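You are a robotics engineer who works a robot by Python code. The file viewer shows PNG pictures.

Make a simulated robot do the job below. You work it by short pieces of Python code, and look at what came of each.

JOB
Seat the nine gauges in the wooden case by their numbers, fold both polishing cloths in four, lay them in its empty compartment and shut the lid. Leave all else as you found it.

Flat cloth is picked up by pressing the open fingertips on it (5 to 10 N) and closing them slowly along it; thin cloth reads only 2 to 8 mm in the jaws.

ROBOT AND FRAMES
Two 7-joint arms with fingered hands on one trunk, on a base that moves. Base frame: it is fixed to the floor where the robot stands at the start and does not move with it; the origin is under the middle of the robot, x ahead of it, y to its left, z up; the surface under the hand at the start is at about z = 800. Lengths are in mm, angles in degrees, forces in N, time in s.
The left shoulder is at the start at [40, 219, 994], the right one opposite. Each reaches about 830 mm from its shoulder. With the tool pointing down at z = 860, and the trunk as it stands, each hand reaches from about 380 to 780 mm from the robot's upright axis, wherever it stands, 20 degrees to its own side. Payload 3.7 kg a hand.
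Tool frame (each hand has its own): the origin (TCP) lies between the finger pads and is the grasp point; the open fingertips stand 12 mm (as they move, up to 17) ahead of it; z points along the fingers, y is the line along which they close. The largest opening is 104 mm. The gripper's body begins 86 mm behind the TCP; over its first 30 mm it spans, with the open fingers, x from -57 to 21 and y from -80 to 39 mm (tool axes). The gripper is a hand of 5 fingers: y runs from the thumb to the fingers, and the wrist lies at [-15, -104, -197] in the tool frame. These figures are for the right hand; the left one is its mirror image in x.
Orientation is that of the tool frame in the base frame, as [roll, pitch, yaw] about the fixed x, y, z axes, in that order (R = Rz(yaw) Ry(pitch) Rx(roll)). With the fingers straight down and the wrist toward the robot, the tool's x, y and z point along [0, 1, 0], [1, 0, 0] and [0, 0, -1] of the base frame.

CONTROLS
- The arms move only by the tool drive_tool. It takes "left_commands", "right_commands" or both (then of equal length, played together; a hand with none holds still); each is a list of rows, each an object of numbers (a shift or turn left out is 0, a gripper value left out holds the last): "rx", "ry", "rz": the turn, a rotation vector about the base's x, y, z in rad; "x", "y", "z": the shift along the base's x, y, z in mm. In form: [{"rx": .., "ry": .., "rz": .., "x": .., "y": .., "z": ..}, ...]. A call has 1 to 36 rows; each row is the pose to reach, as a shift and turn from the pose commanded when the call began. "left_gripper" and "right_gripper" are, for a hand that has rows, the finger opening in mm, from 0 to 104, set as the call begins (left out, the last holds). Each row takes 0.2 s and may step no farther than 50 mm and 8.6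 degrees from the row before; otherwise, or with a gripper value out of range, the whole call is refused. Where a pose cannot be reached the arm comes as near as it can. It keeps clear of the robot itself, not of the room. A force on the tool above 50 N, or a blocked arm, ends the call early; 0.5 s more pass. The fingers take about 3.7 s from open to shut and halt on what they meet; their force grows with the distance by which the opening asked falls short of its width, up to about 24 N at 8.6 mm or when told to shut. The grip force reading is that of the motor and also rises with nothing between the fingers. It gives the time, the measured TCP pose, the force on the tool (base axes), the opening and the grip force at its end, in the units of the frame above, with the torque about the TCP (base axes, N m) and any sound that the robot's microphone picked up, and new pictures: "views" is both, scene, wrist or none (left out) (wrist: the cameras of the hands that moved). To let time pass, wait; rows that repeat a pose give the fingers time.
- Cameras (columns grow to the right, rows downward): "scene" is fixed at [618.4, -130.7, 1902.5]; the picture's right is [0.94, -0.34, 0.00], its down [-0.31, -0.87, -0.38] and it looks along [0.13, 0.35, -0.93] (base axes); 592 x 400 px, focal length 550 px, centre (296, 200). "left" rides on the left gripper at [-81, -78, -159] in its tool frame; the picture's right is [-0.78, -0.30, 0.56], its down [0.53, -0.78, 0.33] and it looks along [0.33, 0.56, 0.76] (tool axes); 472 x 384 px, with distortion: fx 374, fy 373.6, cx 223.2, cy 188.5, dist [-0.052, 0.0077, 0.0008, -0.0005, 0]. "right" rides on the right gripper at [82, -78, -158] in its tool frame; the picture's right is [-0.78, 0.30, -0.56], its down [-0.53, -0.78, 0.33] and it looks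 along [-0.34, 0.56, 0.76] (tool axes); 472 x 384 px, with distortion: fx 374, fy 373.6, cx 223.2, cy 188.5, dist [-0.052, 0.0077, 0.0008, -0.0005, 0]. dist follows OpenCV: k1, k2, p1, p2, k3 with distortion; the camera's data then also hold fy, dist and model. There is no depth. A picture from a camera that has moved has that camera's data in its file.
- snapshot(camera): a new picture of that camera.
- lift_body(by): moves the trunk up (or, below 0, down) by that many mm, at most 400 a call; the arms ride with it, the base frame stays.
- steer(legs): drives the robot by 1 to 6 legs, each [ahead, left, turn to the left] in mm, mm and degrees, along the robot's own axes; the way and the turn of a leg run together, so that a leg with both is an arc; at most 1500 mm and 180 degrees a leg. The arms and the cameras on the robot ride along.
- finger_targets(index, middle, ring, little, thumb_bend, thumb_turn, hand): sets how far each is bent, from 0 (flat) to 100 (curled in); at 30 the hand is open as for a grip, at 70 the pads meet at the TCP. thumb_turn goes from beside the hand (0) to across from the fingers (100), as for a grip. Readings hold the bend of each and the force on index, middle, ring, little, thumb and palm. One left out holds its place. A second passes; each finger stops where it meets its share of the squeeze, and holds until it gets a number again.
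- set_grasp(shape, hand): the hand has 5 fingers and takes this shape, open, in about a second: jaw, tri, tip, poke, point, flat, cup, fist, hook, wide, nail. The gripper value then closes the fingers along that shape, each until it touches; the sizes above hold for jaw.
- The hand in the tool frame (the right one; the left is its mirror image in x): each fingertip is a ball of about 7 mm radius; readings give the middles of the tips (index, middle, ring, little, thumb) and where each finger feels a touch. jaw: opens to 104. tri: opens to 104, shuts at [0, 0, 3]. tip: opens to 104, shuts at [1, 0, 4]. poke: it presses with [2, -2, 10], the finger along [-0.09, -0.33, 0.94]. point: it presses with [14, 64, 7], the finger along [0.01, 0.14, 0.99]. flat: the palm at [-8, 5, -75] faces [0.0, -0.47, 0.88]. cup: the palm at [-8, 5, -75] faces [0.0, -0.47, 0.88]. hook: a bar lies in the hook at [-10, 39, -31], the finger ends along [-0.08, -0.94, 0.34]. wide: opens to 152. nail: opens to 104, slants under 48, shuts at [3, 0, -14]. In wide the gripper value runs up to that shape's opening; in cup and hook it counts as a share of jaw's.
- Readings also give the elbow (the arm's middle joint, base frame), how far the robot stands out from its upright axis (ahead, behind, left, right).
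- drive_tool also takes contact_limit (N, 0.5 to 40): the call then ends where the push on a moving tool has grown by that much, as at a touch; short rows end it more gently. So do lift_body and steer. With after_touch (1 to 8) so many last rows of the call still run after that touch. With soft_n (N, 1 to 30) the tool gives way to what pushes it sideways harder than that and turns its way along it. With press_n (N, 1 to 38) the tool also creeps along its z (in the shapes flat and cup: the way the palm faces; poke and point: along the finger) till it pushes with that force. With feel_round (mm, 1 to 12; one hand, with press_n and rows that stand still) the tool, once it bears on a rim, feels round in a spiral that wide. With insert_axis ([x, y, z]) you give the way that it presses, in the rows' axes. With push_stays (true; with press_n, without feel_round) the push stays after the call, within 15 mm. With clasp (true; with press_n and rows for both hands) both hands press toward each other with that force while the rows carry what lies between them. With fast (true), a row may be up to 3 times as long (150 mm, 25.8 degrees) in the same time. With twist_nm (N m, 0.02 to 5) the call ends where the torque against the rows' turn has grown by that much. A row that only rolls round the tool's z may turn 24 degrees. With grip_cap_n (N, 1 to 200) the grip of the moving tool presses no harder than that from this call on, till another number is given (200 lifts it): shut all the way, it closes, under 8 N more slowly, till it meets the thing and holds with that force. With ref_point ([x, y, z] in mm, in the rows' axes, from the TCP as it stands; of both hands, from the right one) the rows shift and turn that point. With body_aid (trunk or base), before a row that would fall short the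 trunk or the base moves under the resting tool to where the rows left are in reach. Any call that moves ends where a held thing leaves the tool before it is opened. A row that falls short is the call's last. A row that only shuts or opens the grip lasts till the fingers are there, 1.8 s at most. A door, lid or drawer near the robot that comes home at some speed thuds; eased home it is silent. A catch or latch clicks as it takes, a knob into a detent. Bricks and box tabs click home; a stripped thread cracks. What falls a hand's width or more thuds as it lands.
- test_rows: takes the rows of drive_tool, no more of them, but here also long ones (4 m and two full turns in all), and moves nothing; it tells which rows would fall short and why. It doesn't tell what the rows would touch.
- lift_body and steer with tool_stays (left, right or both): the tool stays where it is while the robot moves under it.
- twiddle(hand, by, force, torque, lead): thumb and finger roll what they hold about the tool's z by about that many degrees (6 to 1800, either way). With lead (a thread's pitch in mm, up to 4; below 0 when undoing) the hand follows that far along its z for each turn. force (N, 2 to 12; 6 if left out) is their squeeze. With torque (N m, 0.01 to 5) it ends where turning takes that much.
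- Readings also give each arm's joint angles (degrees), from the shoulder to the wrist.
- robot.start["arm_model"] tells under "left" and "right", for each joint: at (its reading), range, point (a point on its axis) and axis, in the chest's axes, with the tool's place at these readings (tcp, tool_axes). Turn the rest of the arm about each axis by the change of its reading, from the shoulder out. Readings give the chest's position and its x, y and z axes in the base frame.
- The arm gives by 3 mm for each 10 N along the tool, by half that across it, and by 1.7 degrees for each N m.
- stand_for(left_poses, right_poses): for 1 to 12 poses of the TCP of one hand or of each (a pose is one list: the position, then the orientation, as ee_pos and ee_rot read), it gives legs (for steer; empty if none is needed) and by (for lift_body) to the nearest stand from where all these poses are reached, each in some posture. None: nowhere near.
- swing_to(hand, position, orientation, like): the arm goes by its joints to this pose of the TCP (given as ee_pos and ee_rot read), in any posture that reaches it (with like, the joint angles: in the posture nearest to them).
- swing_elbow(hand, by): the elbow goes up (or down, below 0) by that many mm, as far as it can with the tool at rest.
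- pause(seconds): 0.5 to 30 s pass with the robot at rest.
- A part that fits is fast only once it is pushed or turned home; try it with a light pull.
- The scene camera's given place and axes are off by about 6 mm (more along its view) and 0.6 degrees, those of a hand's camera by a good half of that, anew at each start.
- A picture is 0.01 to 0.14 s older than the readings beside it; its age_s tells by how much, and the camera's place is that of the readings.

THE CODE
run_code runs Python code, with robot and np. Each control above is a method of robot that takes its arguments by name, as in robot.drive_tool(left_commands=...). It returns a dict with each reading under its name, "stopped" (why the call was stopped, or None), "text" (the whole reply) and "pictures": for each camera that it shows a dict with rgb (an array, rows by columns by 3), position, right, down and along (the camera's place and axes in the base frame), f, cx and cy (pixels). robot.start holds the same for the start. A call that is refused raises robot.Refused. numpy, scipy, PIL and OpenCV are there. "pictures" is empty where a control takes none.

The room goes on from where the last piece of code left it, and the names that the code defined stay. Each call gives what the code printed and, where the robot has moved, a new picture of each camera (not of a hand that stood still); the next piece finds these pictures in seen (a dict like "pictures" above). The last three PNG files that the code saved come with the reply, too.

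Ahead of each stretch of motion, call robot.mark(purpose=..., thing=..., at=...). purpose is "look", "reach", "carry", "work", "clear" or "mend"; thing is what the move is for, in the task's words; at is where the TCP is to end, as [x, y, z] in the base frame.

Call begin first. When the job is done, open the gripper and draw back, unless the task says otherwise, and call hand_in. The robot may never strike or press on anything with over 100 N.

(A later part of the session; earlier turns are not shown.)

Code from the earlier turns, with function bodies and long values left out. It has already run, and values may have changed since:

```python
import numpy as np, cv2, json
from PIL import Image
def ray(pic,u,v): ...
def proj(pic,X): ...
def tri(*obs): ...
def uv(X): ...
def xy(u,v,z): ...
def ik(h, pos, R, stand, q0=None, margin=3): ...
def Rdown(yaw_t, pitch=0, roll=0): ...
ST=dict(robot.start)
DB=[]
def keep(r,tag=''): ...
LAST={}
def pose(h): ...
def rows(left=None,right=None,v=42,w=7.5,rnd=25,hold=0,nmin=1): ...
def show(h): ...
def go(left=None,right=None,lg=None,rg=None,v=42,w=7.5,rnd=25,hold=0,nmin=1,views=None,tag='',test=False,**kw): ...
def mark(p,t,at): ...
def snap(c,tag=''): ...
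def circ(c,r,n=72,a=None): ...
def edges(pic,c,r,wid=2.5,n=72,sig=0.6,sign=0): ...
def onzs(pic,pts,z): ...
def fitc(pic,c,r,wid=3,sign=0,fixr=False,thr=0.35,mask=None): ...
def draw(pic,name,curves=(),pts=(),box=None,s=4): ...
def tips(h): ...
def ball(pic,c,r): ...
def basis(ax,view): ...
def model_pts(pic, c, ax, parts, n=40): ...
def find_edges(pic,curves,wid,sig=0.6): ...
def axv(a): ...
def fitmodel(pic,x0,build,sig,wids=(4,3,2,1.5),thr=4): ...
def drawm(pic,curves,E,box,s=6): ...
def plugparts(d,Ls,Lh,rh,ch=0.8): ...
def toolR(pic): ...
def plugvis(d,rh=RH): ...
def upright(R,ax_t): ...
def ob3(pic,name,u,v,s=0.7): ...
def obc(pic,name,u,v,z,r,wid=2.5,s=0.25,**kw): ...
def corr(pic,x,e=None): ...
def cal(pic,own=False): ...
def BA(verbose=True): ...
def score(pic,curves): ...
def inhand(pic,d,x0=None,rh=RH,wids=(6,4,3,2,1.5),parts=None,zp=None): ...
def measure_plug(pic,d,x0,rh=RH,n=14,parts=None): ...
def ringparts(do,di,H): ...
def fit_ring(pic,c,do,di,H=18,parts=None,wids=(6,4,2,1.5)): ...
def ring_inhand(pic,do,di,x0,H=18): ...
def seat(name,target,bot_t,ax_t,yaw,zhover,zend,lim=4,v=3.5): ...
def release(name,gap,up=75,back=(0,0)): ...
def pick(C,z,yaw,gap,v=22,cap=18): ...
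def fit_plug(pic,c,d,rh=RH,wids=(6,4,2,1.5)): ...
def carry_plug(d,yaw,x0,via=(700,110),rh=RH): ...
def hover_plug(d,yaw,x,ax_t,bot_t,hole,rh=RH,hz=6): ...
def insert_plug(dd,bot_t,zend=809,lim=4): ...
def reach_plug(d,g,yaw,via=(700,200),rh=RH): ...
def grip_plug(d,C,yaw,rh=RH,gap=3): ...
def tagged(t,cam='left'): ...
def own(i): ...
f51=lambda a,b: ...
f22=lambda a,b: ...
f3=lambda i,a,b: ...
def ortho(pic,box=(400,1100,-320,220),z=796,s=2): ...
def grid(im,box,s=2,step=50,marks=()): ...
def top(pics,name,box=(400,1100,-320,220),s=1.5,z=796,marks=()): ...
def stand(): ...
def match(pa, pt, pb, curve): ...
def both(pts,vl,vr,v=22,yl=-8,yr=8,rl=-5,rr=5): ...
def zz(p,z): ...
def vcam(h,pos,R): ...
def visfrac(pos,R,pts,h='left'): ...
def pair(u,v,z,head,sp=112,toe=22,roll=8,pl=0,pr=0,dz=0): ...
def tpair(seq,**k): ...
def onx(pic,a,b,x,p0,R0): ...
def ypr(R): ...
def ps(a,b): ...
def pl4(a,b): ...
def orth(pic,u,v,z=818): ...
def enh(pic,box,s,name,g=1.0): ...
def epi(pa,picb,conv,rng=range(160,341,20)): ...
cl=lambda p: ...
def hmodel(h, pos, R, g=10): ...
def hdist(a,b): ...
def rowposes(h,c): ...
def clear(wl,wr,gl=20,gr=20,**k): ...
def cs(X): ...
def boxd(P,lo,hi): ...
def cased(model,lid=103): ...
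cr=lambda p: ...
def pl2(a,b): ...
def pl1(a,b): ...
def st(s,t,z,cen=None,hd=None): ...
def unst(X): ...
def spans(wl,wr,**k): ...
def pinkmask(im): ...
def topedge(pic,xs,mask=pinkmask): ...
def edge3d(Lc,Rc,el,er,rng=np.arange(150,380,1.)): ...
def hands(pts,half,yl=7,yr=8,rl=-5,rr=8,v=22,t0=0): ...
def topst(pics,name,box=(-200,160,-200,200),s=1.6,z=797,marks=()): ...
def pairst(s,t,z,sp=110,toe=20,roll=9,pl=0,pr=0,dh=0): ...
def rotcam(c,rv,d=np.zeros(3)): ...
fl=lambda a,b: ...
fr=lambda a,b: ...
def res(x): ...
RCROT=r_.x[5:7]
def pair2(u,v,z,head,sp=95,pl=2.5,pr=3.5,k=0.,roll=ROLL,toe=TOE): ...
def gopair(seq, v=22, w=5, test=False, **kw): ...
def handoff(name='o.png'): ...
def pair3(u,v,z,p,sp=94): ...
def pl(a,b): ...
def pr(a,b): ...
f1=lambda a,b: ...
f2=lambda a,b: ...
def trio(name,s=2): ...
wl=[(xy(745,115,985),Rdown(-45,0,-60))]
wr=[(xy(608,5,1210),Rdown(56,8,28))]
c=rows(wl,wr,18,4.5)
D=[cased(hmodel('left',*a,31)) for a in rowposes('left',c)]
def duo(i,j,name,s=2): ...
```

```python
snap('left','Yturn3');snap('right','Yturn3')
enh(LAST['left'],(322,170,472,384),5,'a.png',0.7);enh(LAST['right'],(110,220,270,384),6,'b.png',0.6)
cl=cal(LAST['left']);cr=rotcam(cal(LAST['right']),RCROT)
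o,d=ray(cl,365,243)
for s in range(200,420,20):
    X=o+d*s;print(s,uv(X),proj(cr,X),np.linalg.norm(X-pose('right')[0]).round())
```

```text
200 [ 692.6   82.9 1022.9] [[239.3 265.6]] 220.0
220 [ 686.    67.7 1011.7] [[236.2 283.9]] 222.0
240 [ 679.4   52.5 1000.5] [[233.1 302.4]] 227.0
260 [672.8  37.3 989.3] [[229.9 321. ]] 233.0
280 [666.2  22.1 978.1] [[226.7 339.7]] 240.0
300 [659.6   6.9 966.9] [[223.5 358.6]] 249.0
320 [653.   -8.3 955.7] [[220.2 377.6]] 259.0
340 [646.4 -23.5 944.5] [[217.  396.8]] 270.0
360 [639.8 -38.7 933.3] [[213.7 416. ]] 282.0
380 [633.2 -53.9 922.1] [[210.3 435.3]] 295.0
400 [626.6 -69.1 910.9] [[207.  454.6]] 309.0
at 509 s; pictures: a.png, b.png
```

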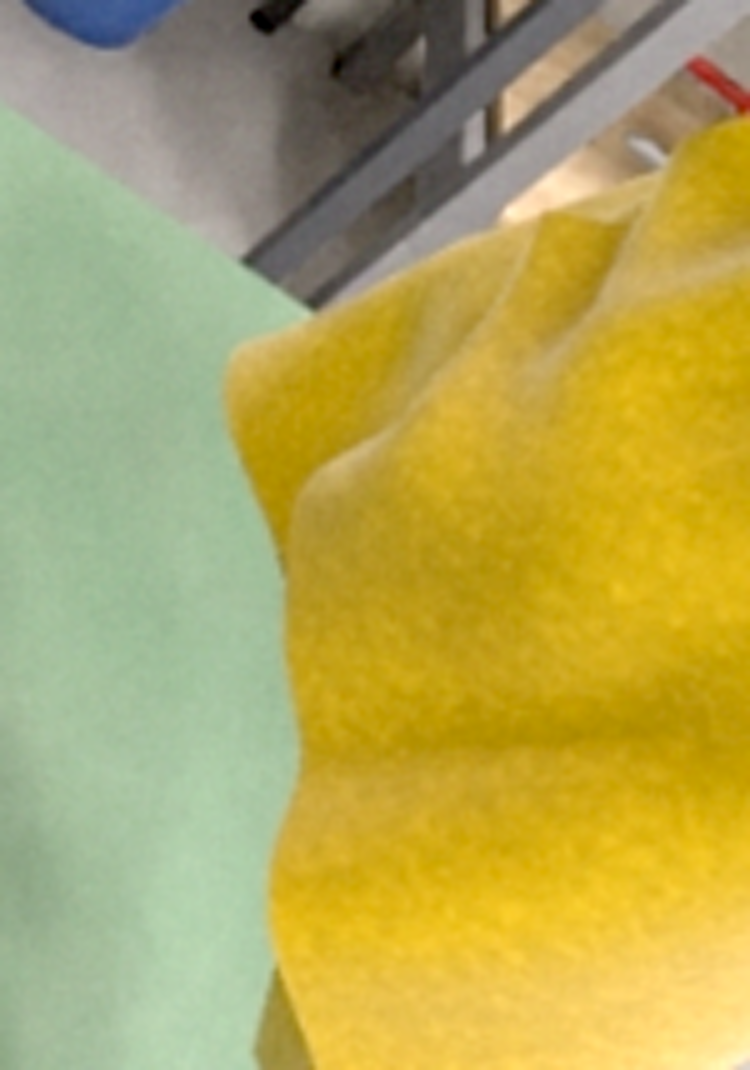

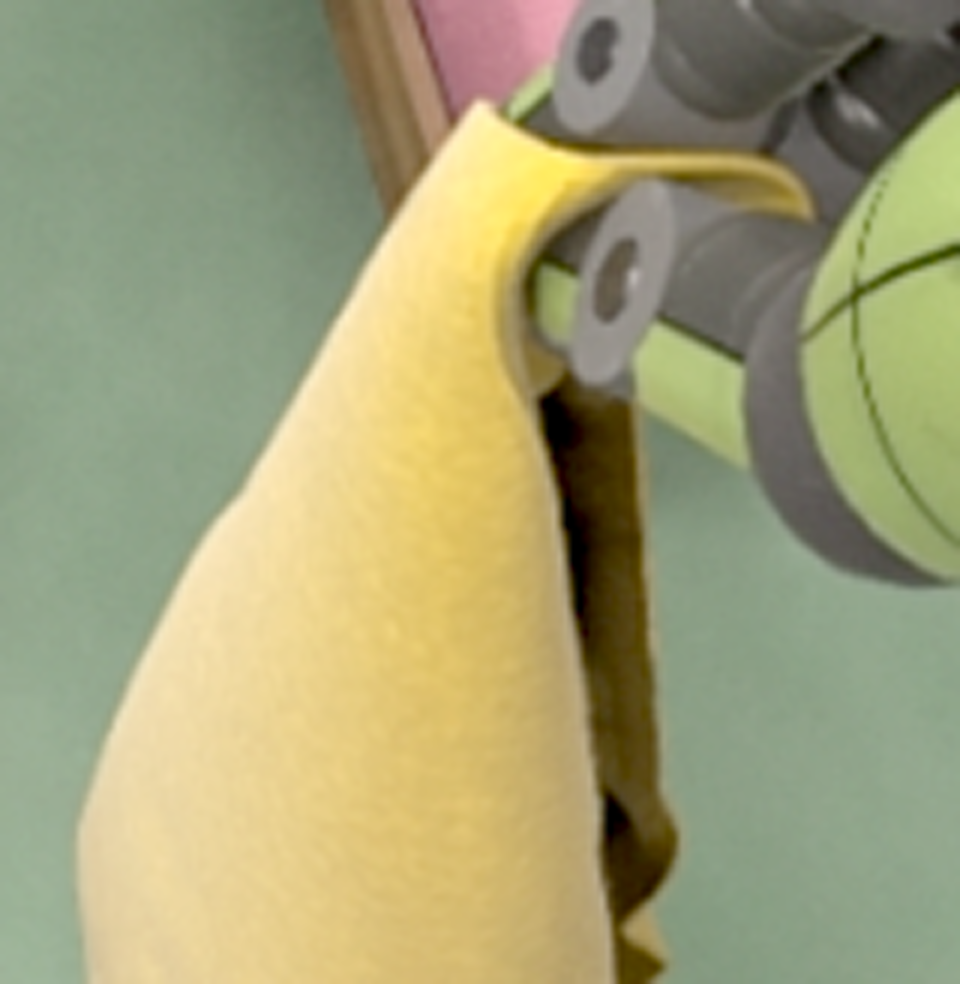

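```python
wl=[(xy(722,22,1000),Rdown(-72,0,-52))]
clear(wl,None,31,4,v=18,w=4.5)
c=rows(wl,None,18,4.5)
D=[cased(hmodel('left',*a,31)) for a in rowposes('left',c)];print({k:min(d[k] for d in D) for k in D[0]})
mark('reach','side corner of the yellow polishing cloth',xy(722,22,1000))
r=go(left=wl,v=18,w=4.5,views='wrist',tag='YDpre')
snap('left','YDpre2');snap('right','YDpre2')
trio('a.png');duo(185,187,'b.png');duo(189,191,'c.png')
```

```text
hand gap min (np.float64(145.5), 29, 5) rows 8
{'back': (111, 11), 'front': (128, 18), 'right': (96, 16), 'div': (167, 28), 'gauges': (170, 28), 'lid': (31, 28), 'table': (170,)}
t 511.4 rows 8 stopped: None {}
left uv [ 722.    21.5 1000.3] rot [-179.7   51.8   -0.6] F [ 0.6  2.  -1.1] gap 31.4 gF 0.0 ff [0.0, 0.0, 0.1, 0.0, 0.0, 0.0] q [ 92.  31. -68.  63. 137. -88.   0.]
at 511 s; pictures: scene, left, a.png, b.png, c.png
```

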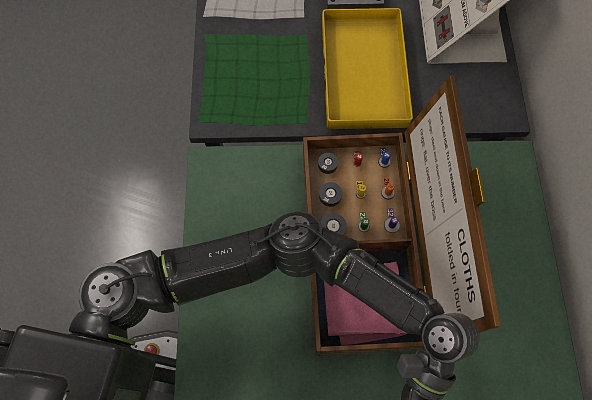

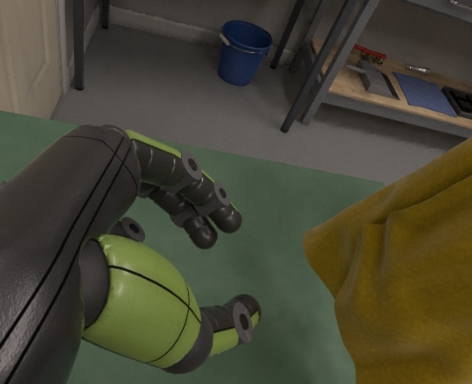

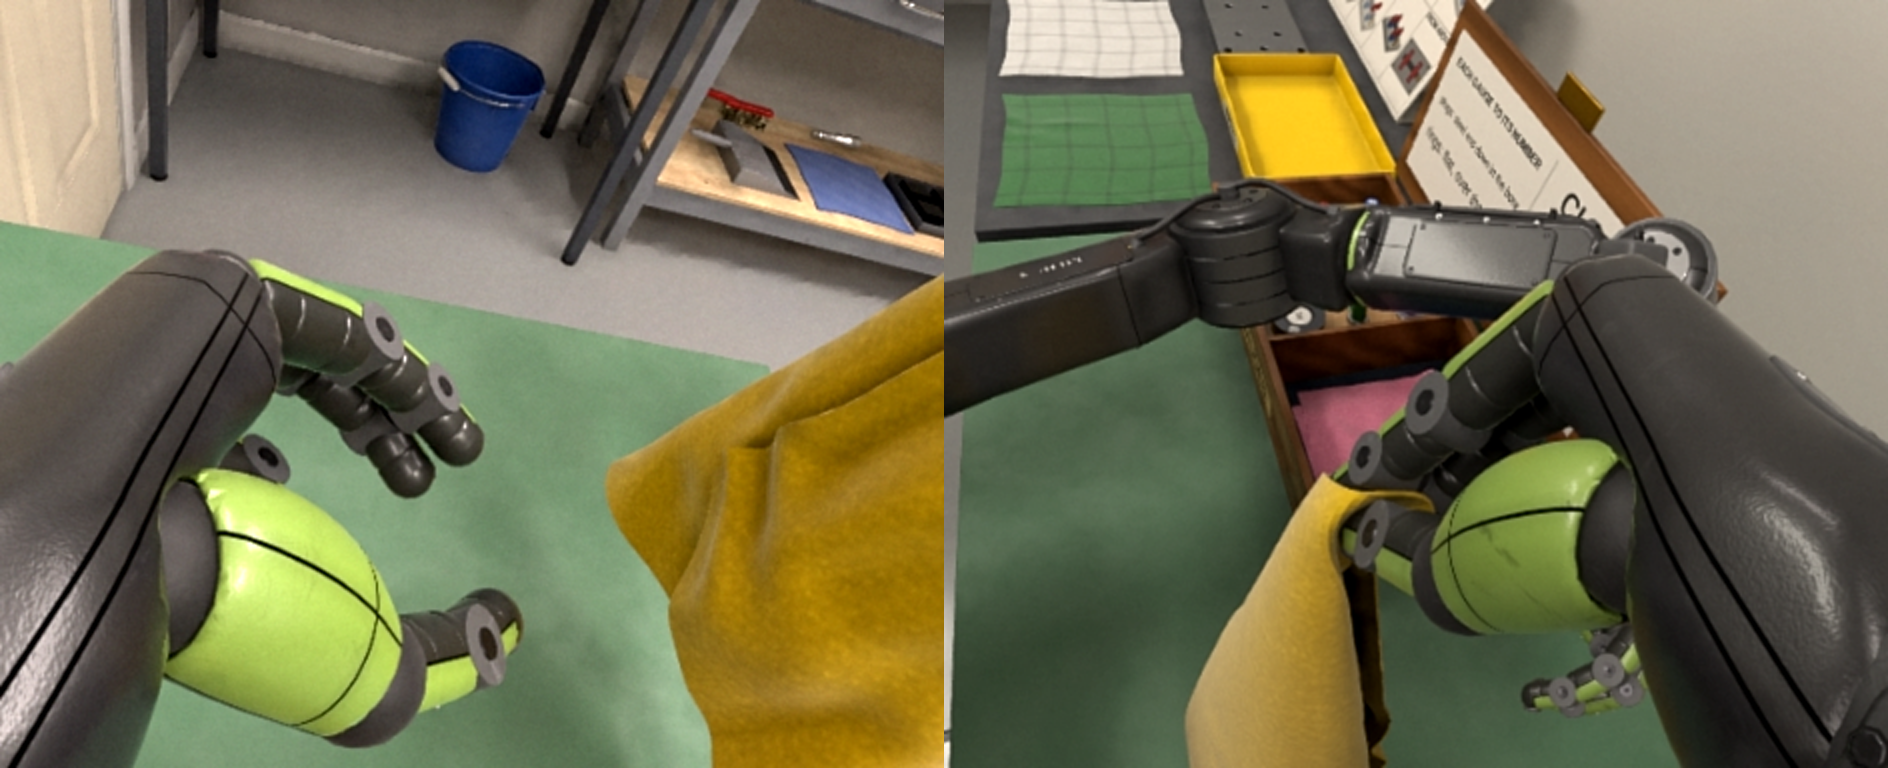

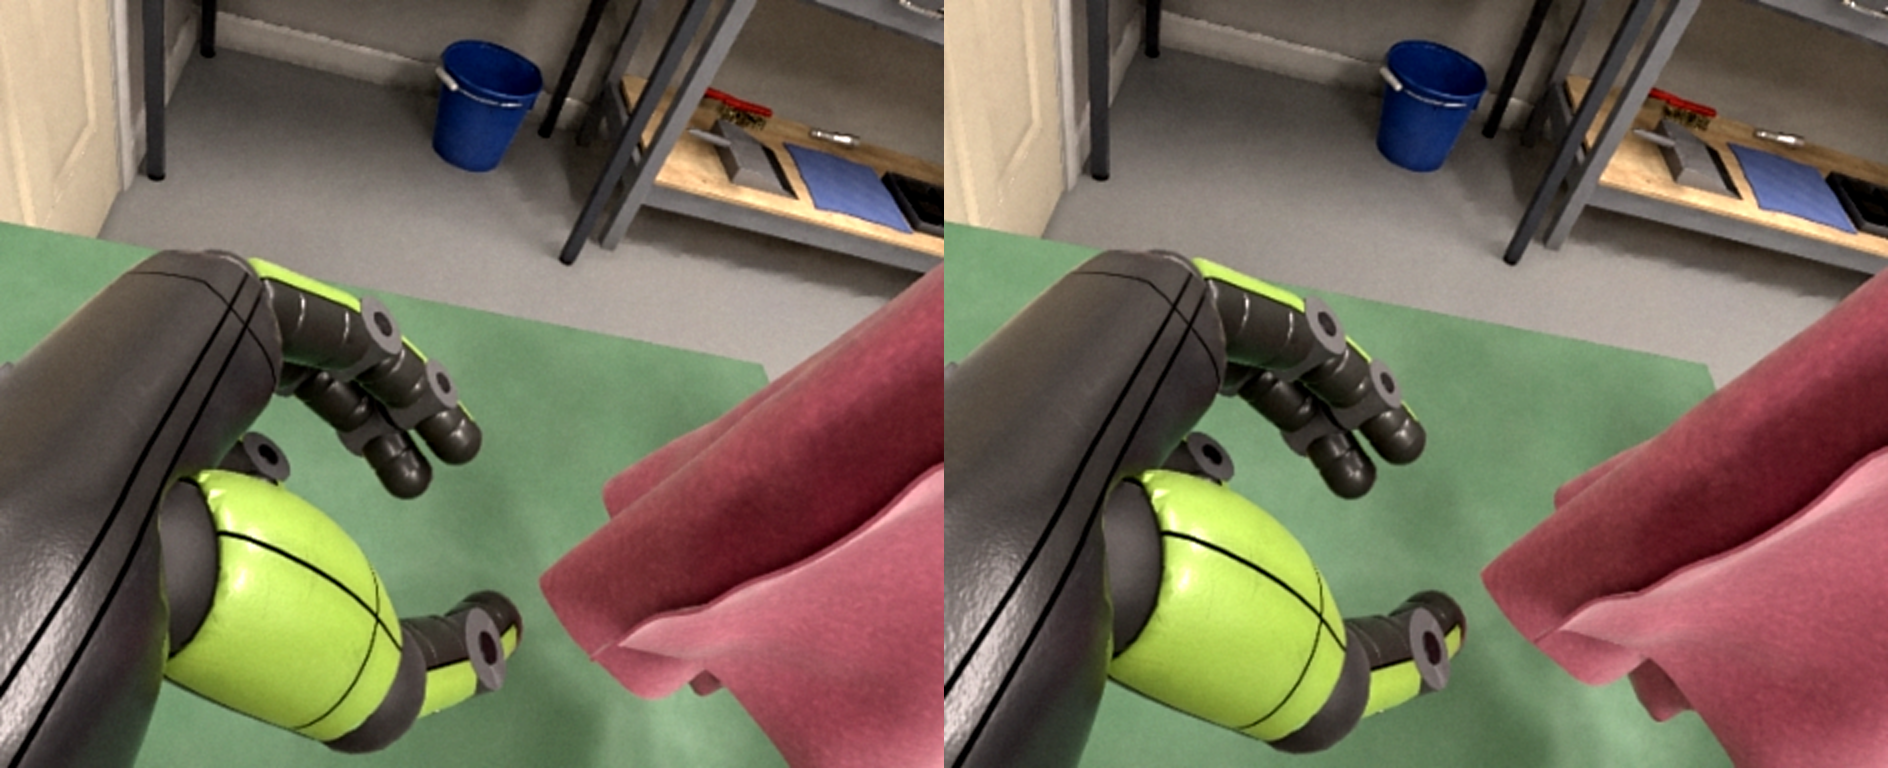

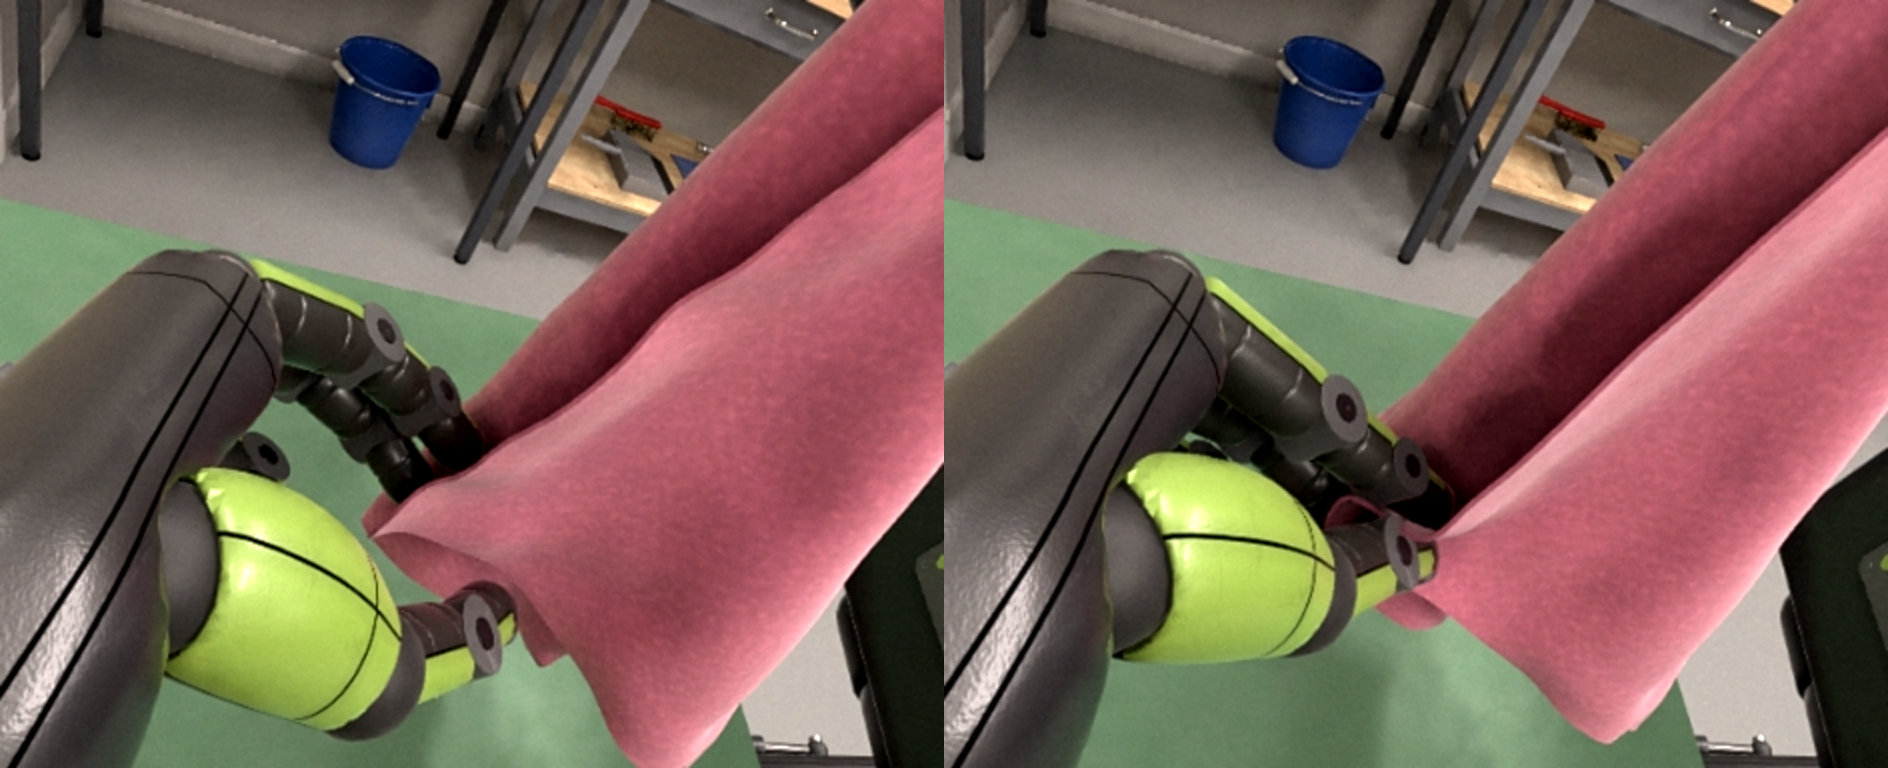

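```python
def avg(c,n=5,tag=''):
    P=[snap(c,tag) for i in range(n)]
    p=dict(P[-1]);p['rgb']=np.mean([x['rgb'].astype(np.float32) for x in P],0);return p,P
AL,PL=avg('left',4,'YDpre3');AR,PR=avg('right',3,'YDpre3')
print([np.abs(x['rgb'].astype(float)-PL[0]['rgb'])[140:384,290:472].mean().round(2) for x in PL])
def clahe(pic,box,s,name,clip=4):
    im=pic['rgb'][box[1]:box[3],box[0]:box[2]].astype(np.float32)
    im=cv2.resize(im,None,fx=s,fy=s,interpolation=cv2.INTER_CUBIC)
    lo,hi=np.percentile(im,0.5),np.percentile(im,99.7);im=(np.clip((im-lo)/(hi-lo),0,1)*255).astype(np.uint8)
    lab=cv2.cvtColor(im,cv2.COLOR_RGB2LAB);lab[...,0]=cv2.createCLAHE(clipLimit=clip,tileGridSize=(4,4)).apply(lab[...,0])
    Image.fromarray(cv2.cvtColor(lab,cv2.COLOR_LAB2RGB)).save(name)
clahe(AL,(290,130,472,384),4,'a.png');clahe(AR,(170,270,260,384),9,'b.png')
```

```text
[np.float64(0.0), np.float64(0.92), np.float64(10.43), np.float64(5.45)]
at 511 s; pictures: a.png, b.png
```

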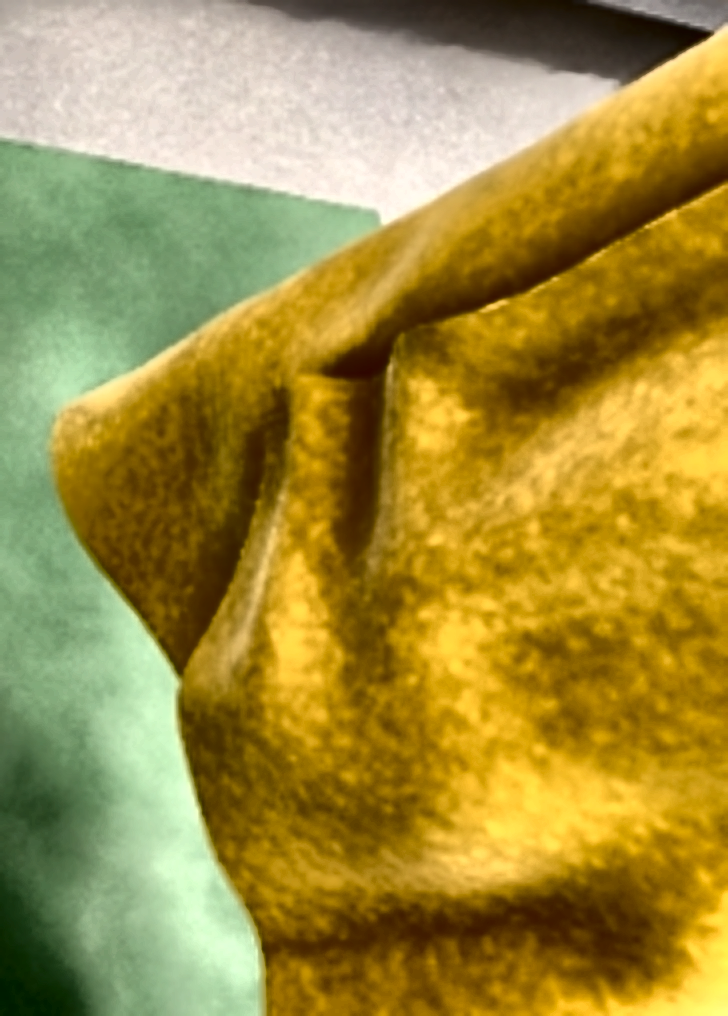

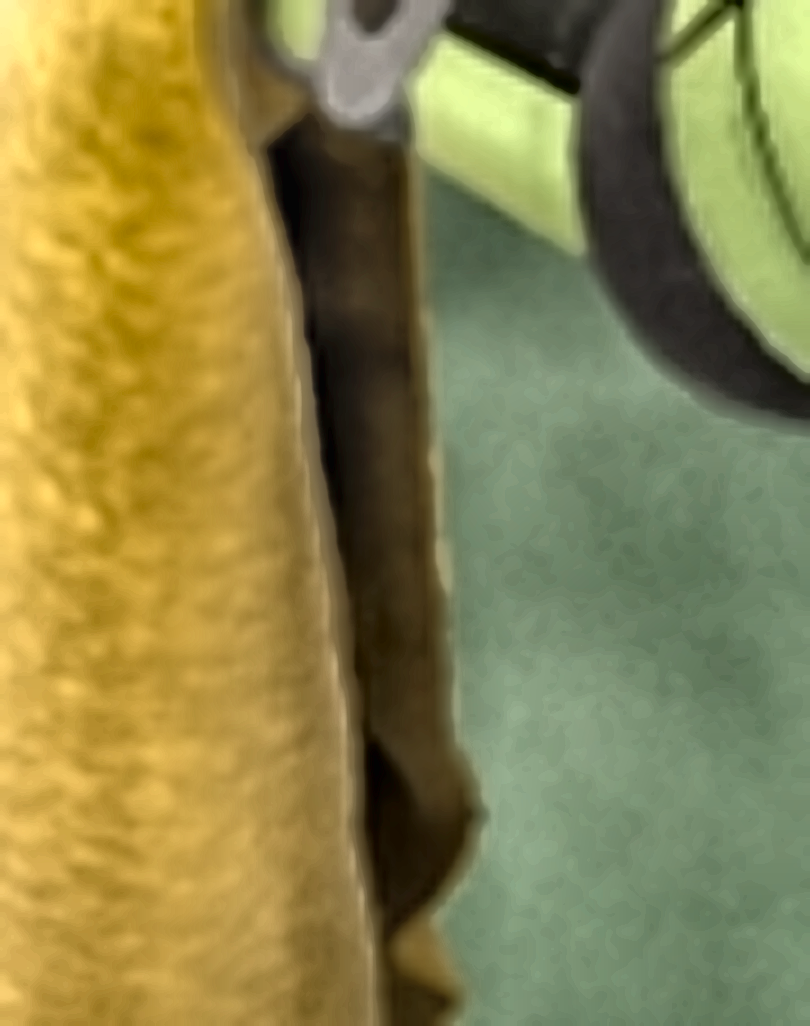

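```python
v1=cal(tagged('Yturn3','left') if False else [d for d in DB if d.get('tag')=='Yturn3' and d['cam']=='left'][-1]);v2=cal(PL[0]);cr=rotcam(cal(PR[0]),RCROT)
Rp=pose('right')[0]
for n,a,b in [('far tip',(367.6,245),(303,240)),('bump2',(431,212.4),(362.5,224.5)),('bump1',(462,197),(389.5,213.7)),('knee',(382,268),(335,305)),('notch',(382,322),(355,368))]:
    X,e=tri((v1,*a),(v2,*b));print(n,uv(X),e,'dist to grip',np.linalg.norm(X-Rp).round(),'right px',proj(cr,X))
print(uv(v1['position']),uv(v2['position']),uv(cr['position']))
duo(262,263,'a.png');duo(264,265,'b.png');duo(266,267,'c.png')
```

```text
far tip [628.4 -57.4 919.3] [0.0, 0.0] dist to grip 298.0 right px [[206.7 440.3]]
bump2 [ 637.   -12.8 1007.9] [0.1, 0.1] dist to grip 205.0 right px [[215.7 373.2]]
bump1 [ 638.3   -2.2 1034.3] [1.3, 1.3] dist to grip 179.0 right px [[218.4 353.1]]
knee [642.9  22.  968.7] [0.9, 0.9] dist to grip 245.0 right px [[205. 348.]]
notch [629.3  54.8 956.2] [0.7, 0.7] dist to grip 260.0 right px [[183.8 326.1]]
[ 758.6  234.8 1134.9] [ 767.1  113.1 1162.8] [ 548.5  -82.1 1379.6]
at 511 s; pictures: a.png, b.png, c.png
```

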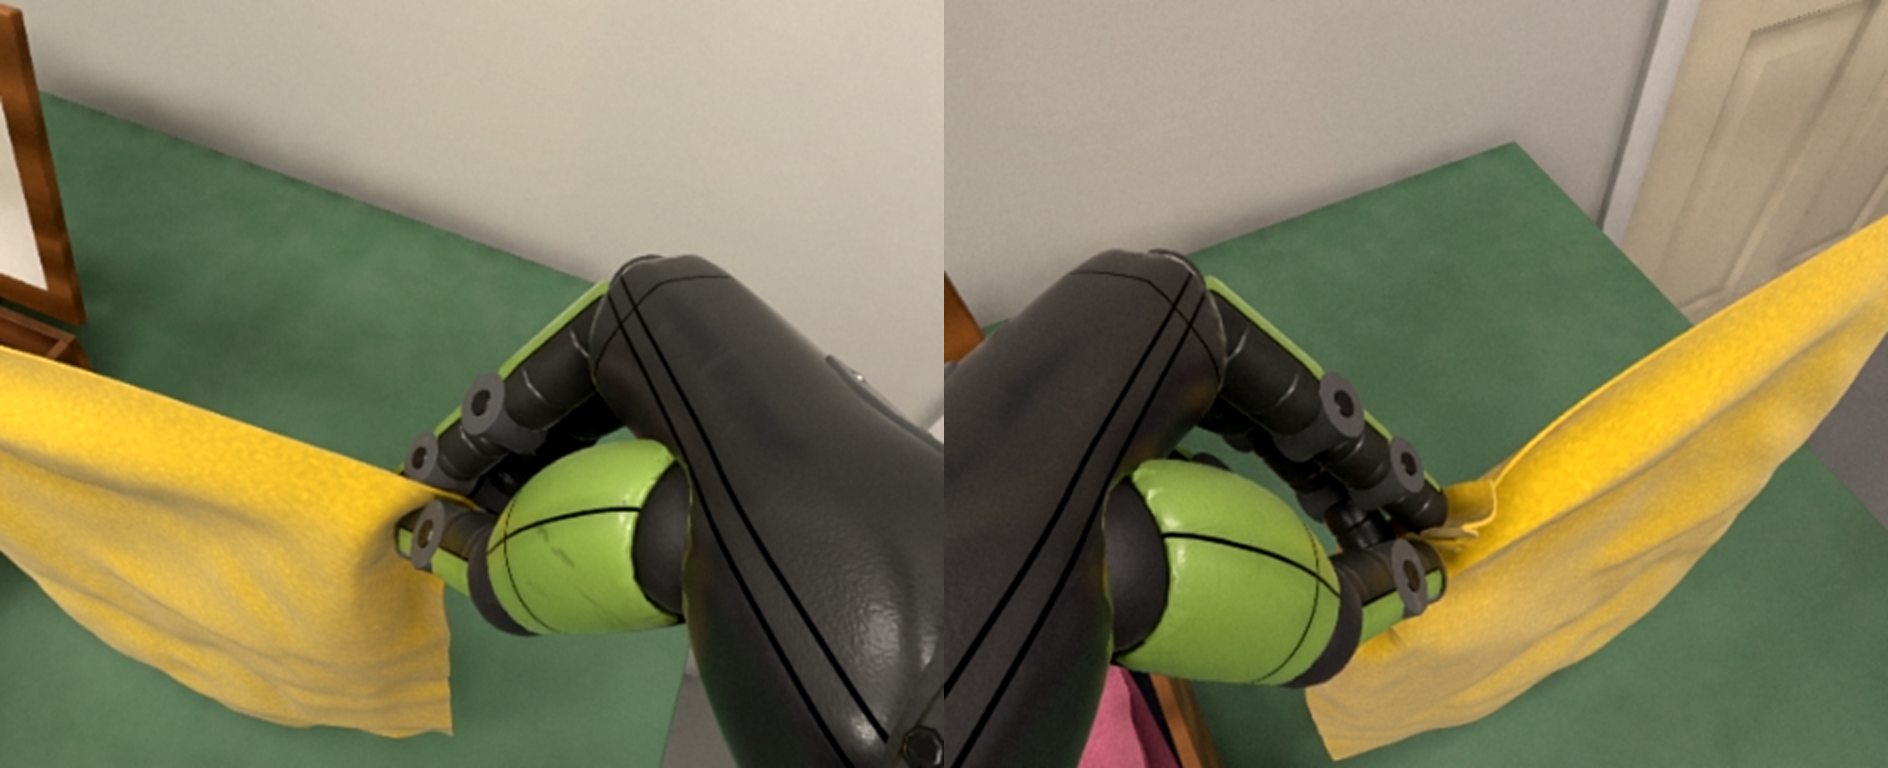

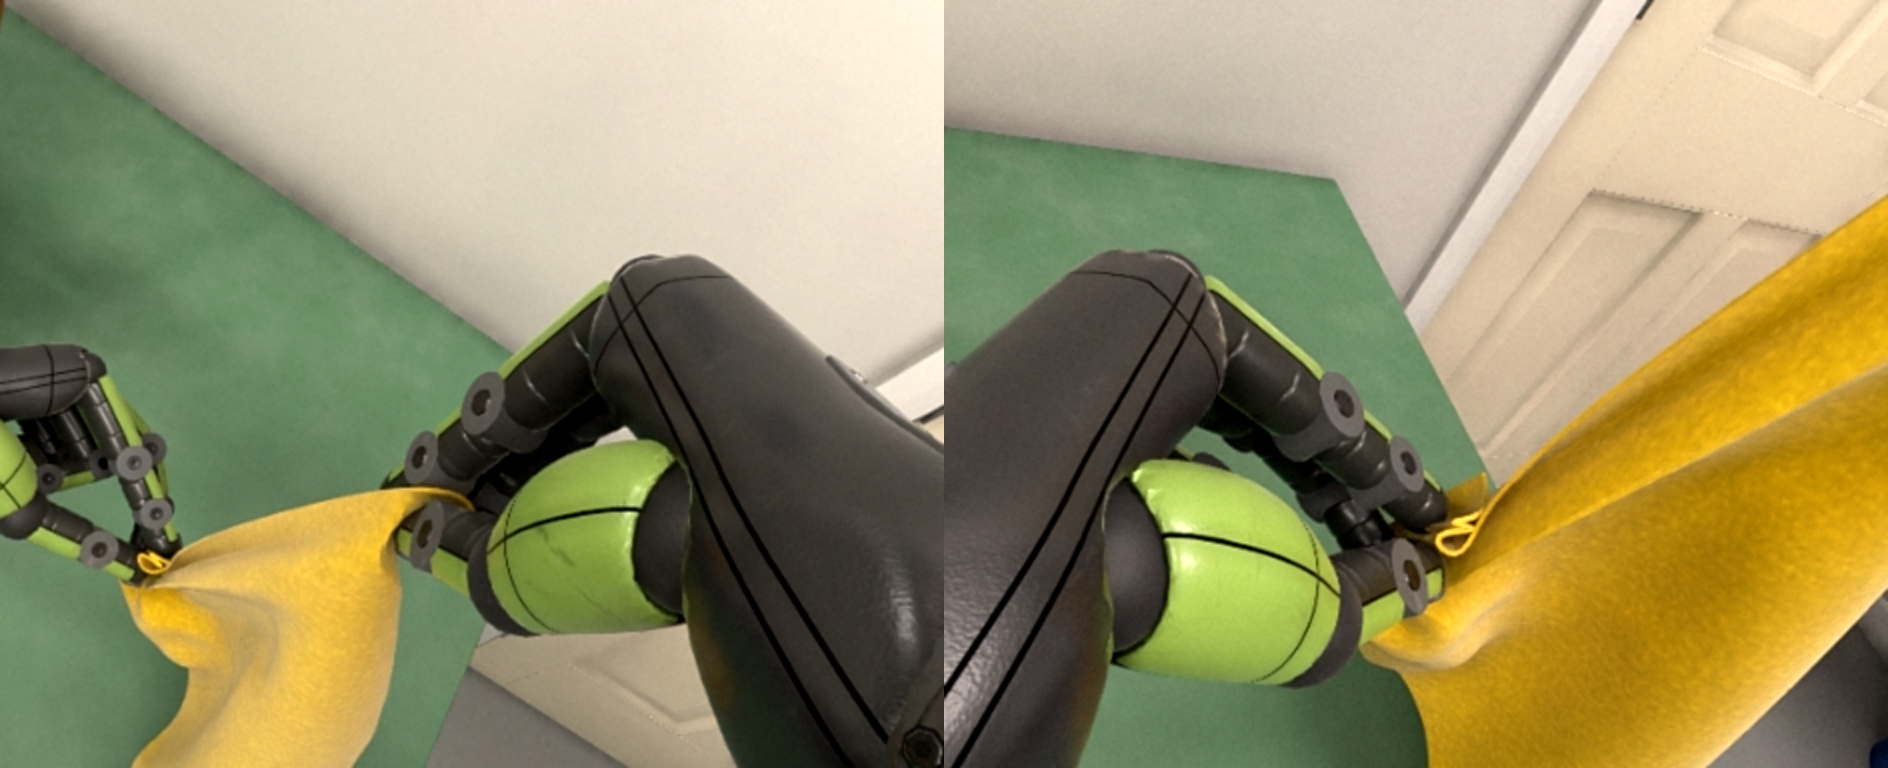

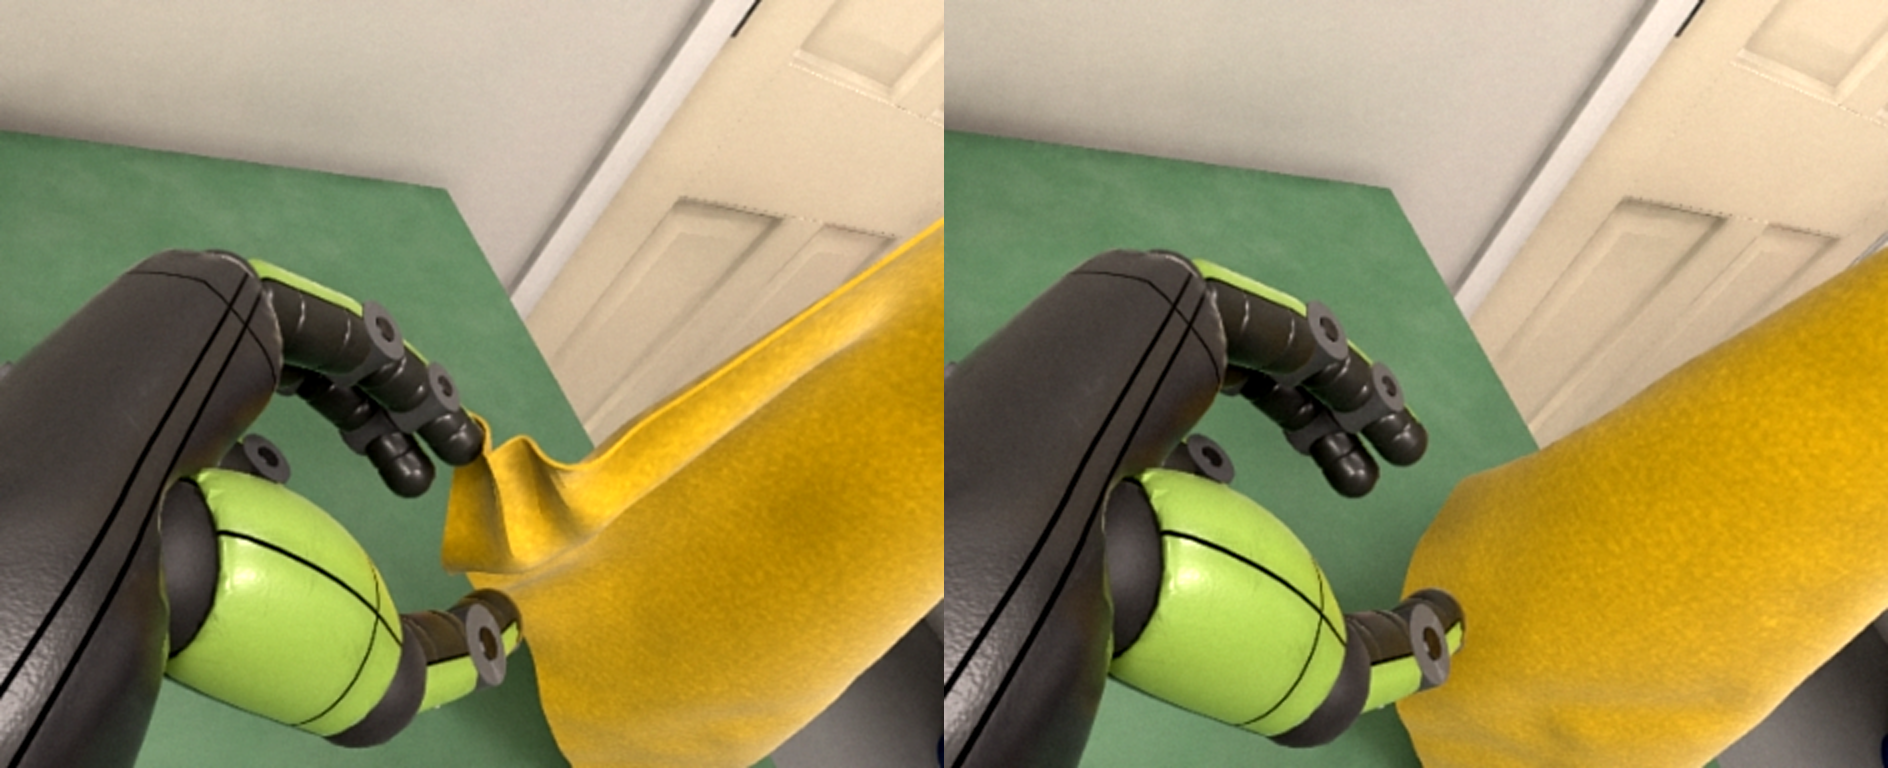

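```python
# cloth size from spread pictures
pr_=DB[262];pl_=DB[263]
q0=np.array(ST['right_joint angles']);S=stand()
for dz in (0,120):
  for P in [(608,5,1210),(640,-80,1210)]:
    print('dz',dz,P)
    for roll in (28,10,-10,-30,-45):
        out=[]
        for pitch in (8,25):
            best=None;qq=q0
            for yaw in range(-10,100,5):
                qq_,e,a=ik('right',xy(*P),Rdown(yaw,pitch,roll),(S[0],S[1],S[2],S[3]+dz),qq)
                if e<1 and a<0.5:best=(yaw,qq_.round());qq=qq_
            out.append((pitch,best))
        print('  roll',roll,out)
# size
cL=cal(pl_);cR=rotcam(cal(pr_),RCROT);print(pl_['ee'],pr_['ee'])
```

```text
dz 0 (608, 5, 1210)
  roll 28 [(8, (60, array([ 112.,   10.,  -45.,   59.,  -60.,   99., -169.]))), (25, (65, array([  95.,   -0.,  -13.,   71.,  -81.,  103., -169.])))]
  roll 10 [(8, (55, array([ 120.,   15.,  -53.,   70.,  -66.,   93., -169.]))), (25, (60, array([ 105.,   17.,  -35.,   83.,  -75.,   86., -169.])))]
  roll -10 [(8, (50, array([ 132.,   19.,  -67.,   80.,  -71.,   86., -168.]))), (25, (60, array([ 117.,   26.,  -52.,   94.,  -78.,   75., -169.])))]
  roll -30 [(8, (50, array([ 140.,   19.,  -73.,   90.,  -80.,   83., -168.]))), (25, (65, array([ 120.,   28.,  -55.,  104.,  -90.,   72., -169.])))]
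  roll -45 [(8, (50, array([ 151.,   19.,  -85.,   97.,  -84.,   76., -166.]))), (25, (70, array([ 136.,   35.,  -75.,  112.,  -92.,   55., -167.])))]
dz 0 (640, -80, 1210)
  roll 28 [(8, (50, array([ 109.,   14.,  -33.,   55.,  -73.,  108., -169.]))), (25, (50, array([  97.,   18.,  -24.,   72.,  -74.,   95., -169.])))]
  roll 10 [(8, (45, array([ 113.,   17.,  -40.,   67.,  -81.,  104., -169.]))), (25, (45, array([ 112.,   33.,  -51.,   84.,  -69.,   78., -169.])))]
  roll -10 [(8, (40, array([ 128.,   25.,  -64.,   79.,  -78.,   92., -169.]))), (25, (45, array([ 122.,   36.,  -61.,   94.,  -79.,   74., -166.])))]
  roll -30 [(8, (40, array([ 132.,   24.,  -68.,   89.,  -90.,   92., -169.]))), (25, (50, array([ 130.,   38.,  -70.,  103.,  -89.,   69., -167.])))]
  roll -45 [(8, (40, array([ 145.,   26.,  -84.,   97.,  -92.,   83., -168.]))), (25, (95, array([ 167.,   37., -138.,   96., -159.,  -42., -101.])))]
dz 120 (608, 5, 1210)
  roll 28 [(8, (65, array([  91.,   13.,  -38.,   81.,  -68.,   96., -169.]))), (25, (60, array([  80.,   18.,  -31.,   95.,  -72.,   82., -169.])))]
  roll 10 [(8, (65, array([  88.,    3.,  -25.,   90.,  -90.,  109., -169.]))), (25, (60, array([  91.,   29.,  -45.,  105.,  -75.,   70., -169.])))]
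  roll -10 [(8, (60, array([ 117.,   27.,  -67.,  103.,  -75.,   74., -169.]))), (25, (65, array([  98.,   32.,  -50.,  113.,  -85.,   67., -169.])))]
  roll -30 [(8, (65, array([ 122.,   29.,  -71.,  113.,  -88.,   71., -169.]))), (25, (95, array([ 163.,   29., -140.,  111., -142.,  -35., -112.])))]
  roll -45 [(8, (70, array([ 131.,   32.,  -81.,  122.,  -97.,   61., -167.]))), (25, (95, array([ 167.,   32., -140.,  123., -117.,  -20., -145.])))]
dz 120 (640, -80, 1210)
  roll 28 [(8, (55, array([  86.,   16.,  -25.,   78.,  -78.,  107., -169.]))), (25, (50, array([  75.,   18.,  -15.,   92.,  -82.,   96., -169.])))]
  roll 10 [(8, (50, array([  96.,   27.,  -42.,   90.,  -78.,   94., -169.]))), (25, (45, array([  94.,   42.,  -49.,  105.,  -76.,   68., -167.])))]
  roll -10 [(8, (50, array([ 100.,   28.,  -46.,  101.,  -90.,   94., -169.]))), (25, (50, array([ 106.,   46.,  -62.,  114.,  -85.,   62., -166.])))]
  roll -30 [(8, (50, array([ 125.,   37.,  -77.,  113.,  -90.,   74., -166.]))), (25, (95, array([ 155.,   39., -139.,  102., -161.,  -45., -104.])))]
  roll -45 [(8, (55, array([ 131.,   38.,  -84.,  121., -100.,   69., -166.]))), (25, (95, array([ 158.,   47., -137.,  115., -161.,  -26., -114.])))]
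(array([ 724.5, -150.9, 1099.8]), array([-179.9,   35.2,   61.7])) (array([ 666.4, -365.1, 1110. ]), array([177.4, -31.8,  78.7]))
at 511 s; pictures: none, as the robot has not moved
```

```python
A_=np.array(pl_['ee'][0]);B_=np.array(pr_['ee'][0]);e=(A_-B_);e[2]=0;e/=np.linalg.norm(e);n_=np.cross(e,[0,0,1.])
for c_,px in ((cR,(225.5,367.5)),(cL,(195.5,380))):
    o,d=ray(c_,*px)
    for off in (-20,0,20):
        X=o+d*((B_-o)@n_+off)/(d@n_);print(off,'along',((X-B_)@e).round(),'z',X[2].round())
wr=[(xy(608,5,1210),Rdown(48,8,-22))]
clear(None,wr,31,4,v=18,w=4)
go(right=wr,v=18,w=4,test=True)
mark('work','yellow polishing cloth: tilt it so that its side flap opens toward the left hand',xy(608,5,1210))
r=go(right=wr,v=18,w=4,tag='Yroll')
keep(robot.pause(seconds=1.5),'')
snap('left','Yroll2');snap('right','Yroll2');trio('a.png')
```

```text
-20 along -26.0 z 967.0
0 along -29.0 z 870.0
20 along -32.0 z 772.0
-20 along 257.0 z 971.0
0 along 256.0 z 842.0
20 along 255.0 z 713.0
hand gap min (np.float64(145.6), 29, 5) rows 14
every row is in reach
right fingertips at the last pose, as now bent (base frame): [[579.0, -180.0, 1202.0], [580.0, -198.0, 1211.0], [565.0, -194.0, 1278.0], [568.0, -203.0, 1288.0], [576.0, -189.0, 1206.0]]
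t 514.6 rows 14 stopped: None {}
right uv [ 608.4    5.2 1209.8] rot [171.4  21.7 116.1] F [ 0.1 -0.3  0. ] gap 0.0 gF 20.1 ff [0.0, 0.0, 0.1, 0.1, 0.1, 0.0] q [ 138.   19.  -72.   86.  -76.   84. -166.]
at 517 s; pictures: scene, right, a.png
```

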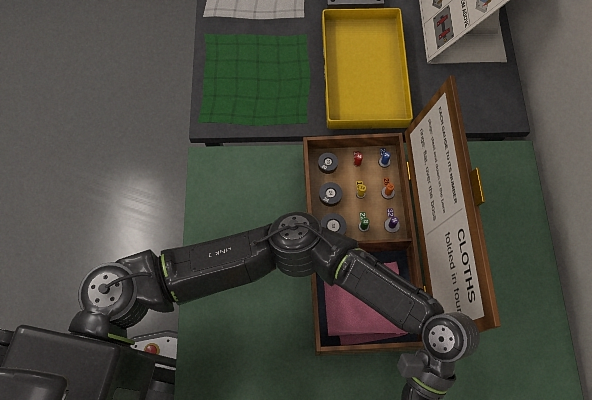

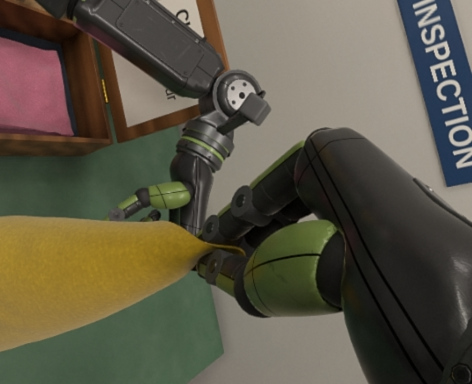

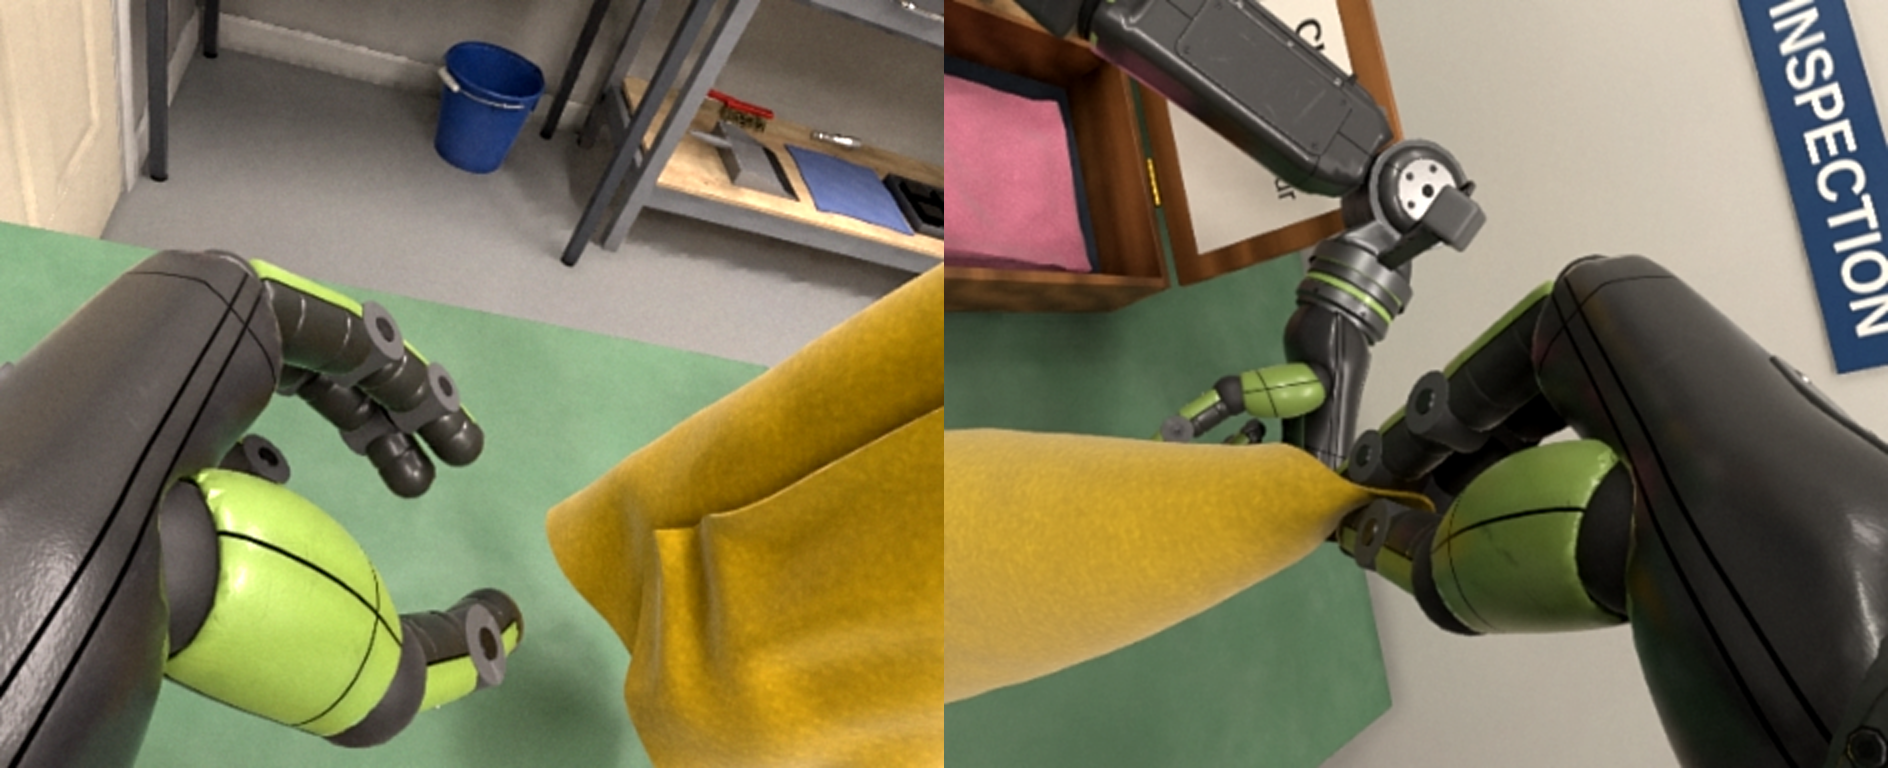

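```python
AL,PL=avg('left',3,'Yroll3')
clahe(AL,(262,190,422,384),5,'a.png',3)
enh(AL,(290,230,390,384),7,'b.png')
enh(DB[266],(205,190,325,320),7,'c.png')
```

```text
at 519 s; pictures: a.png, b.png, c.png
```

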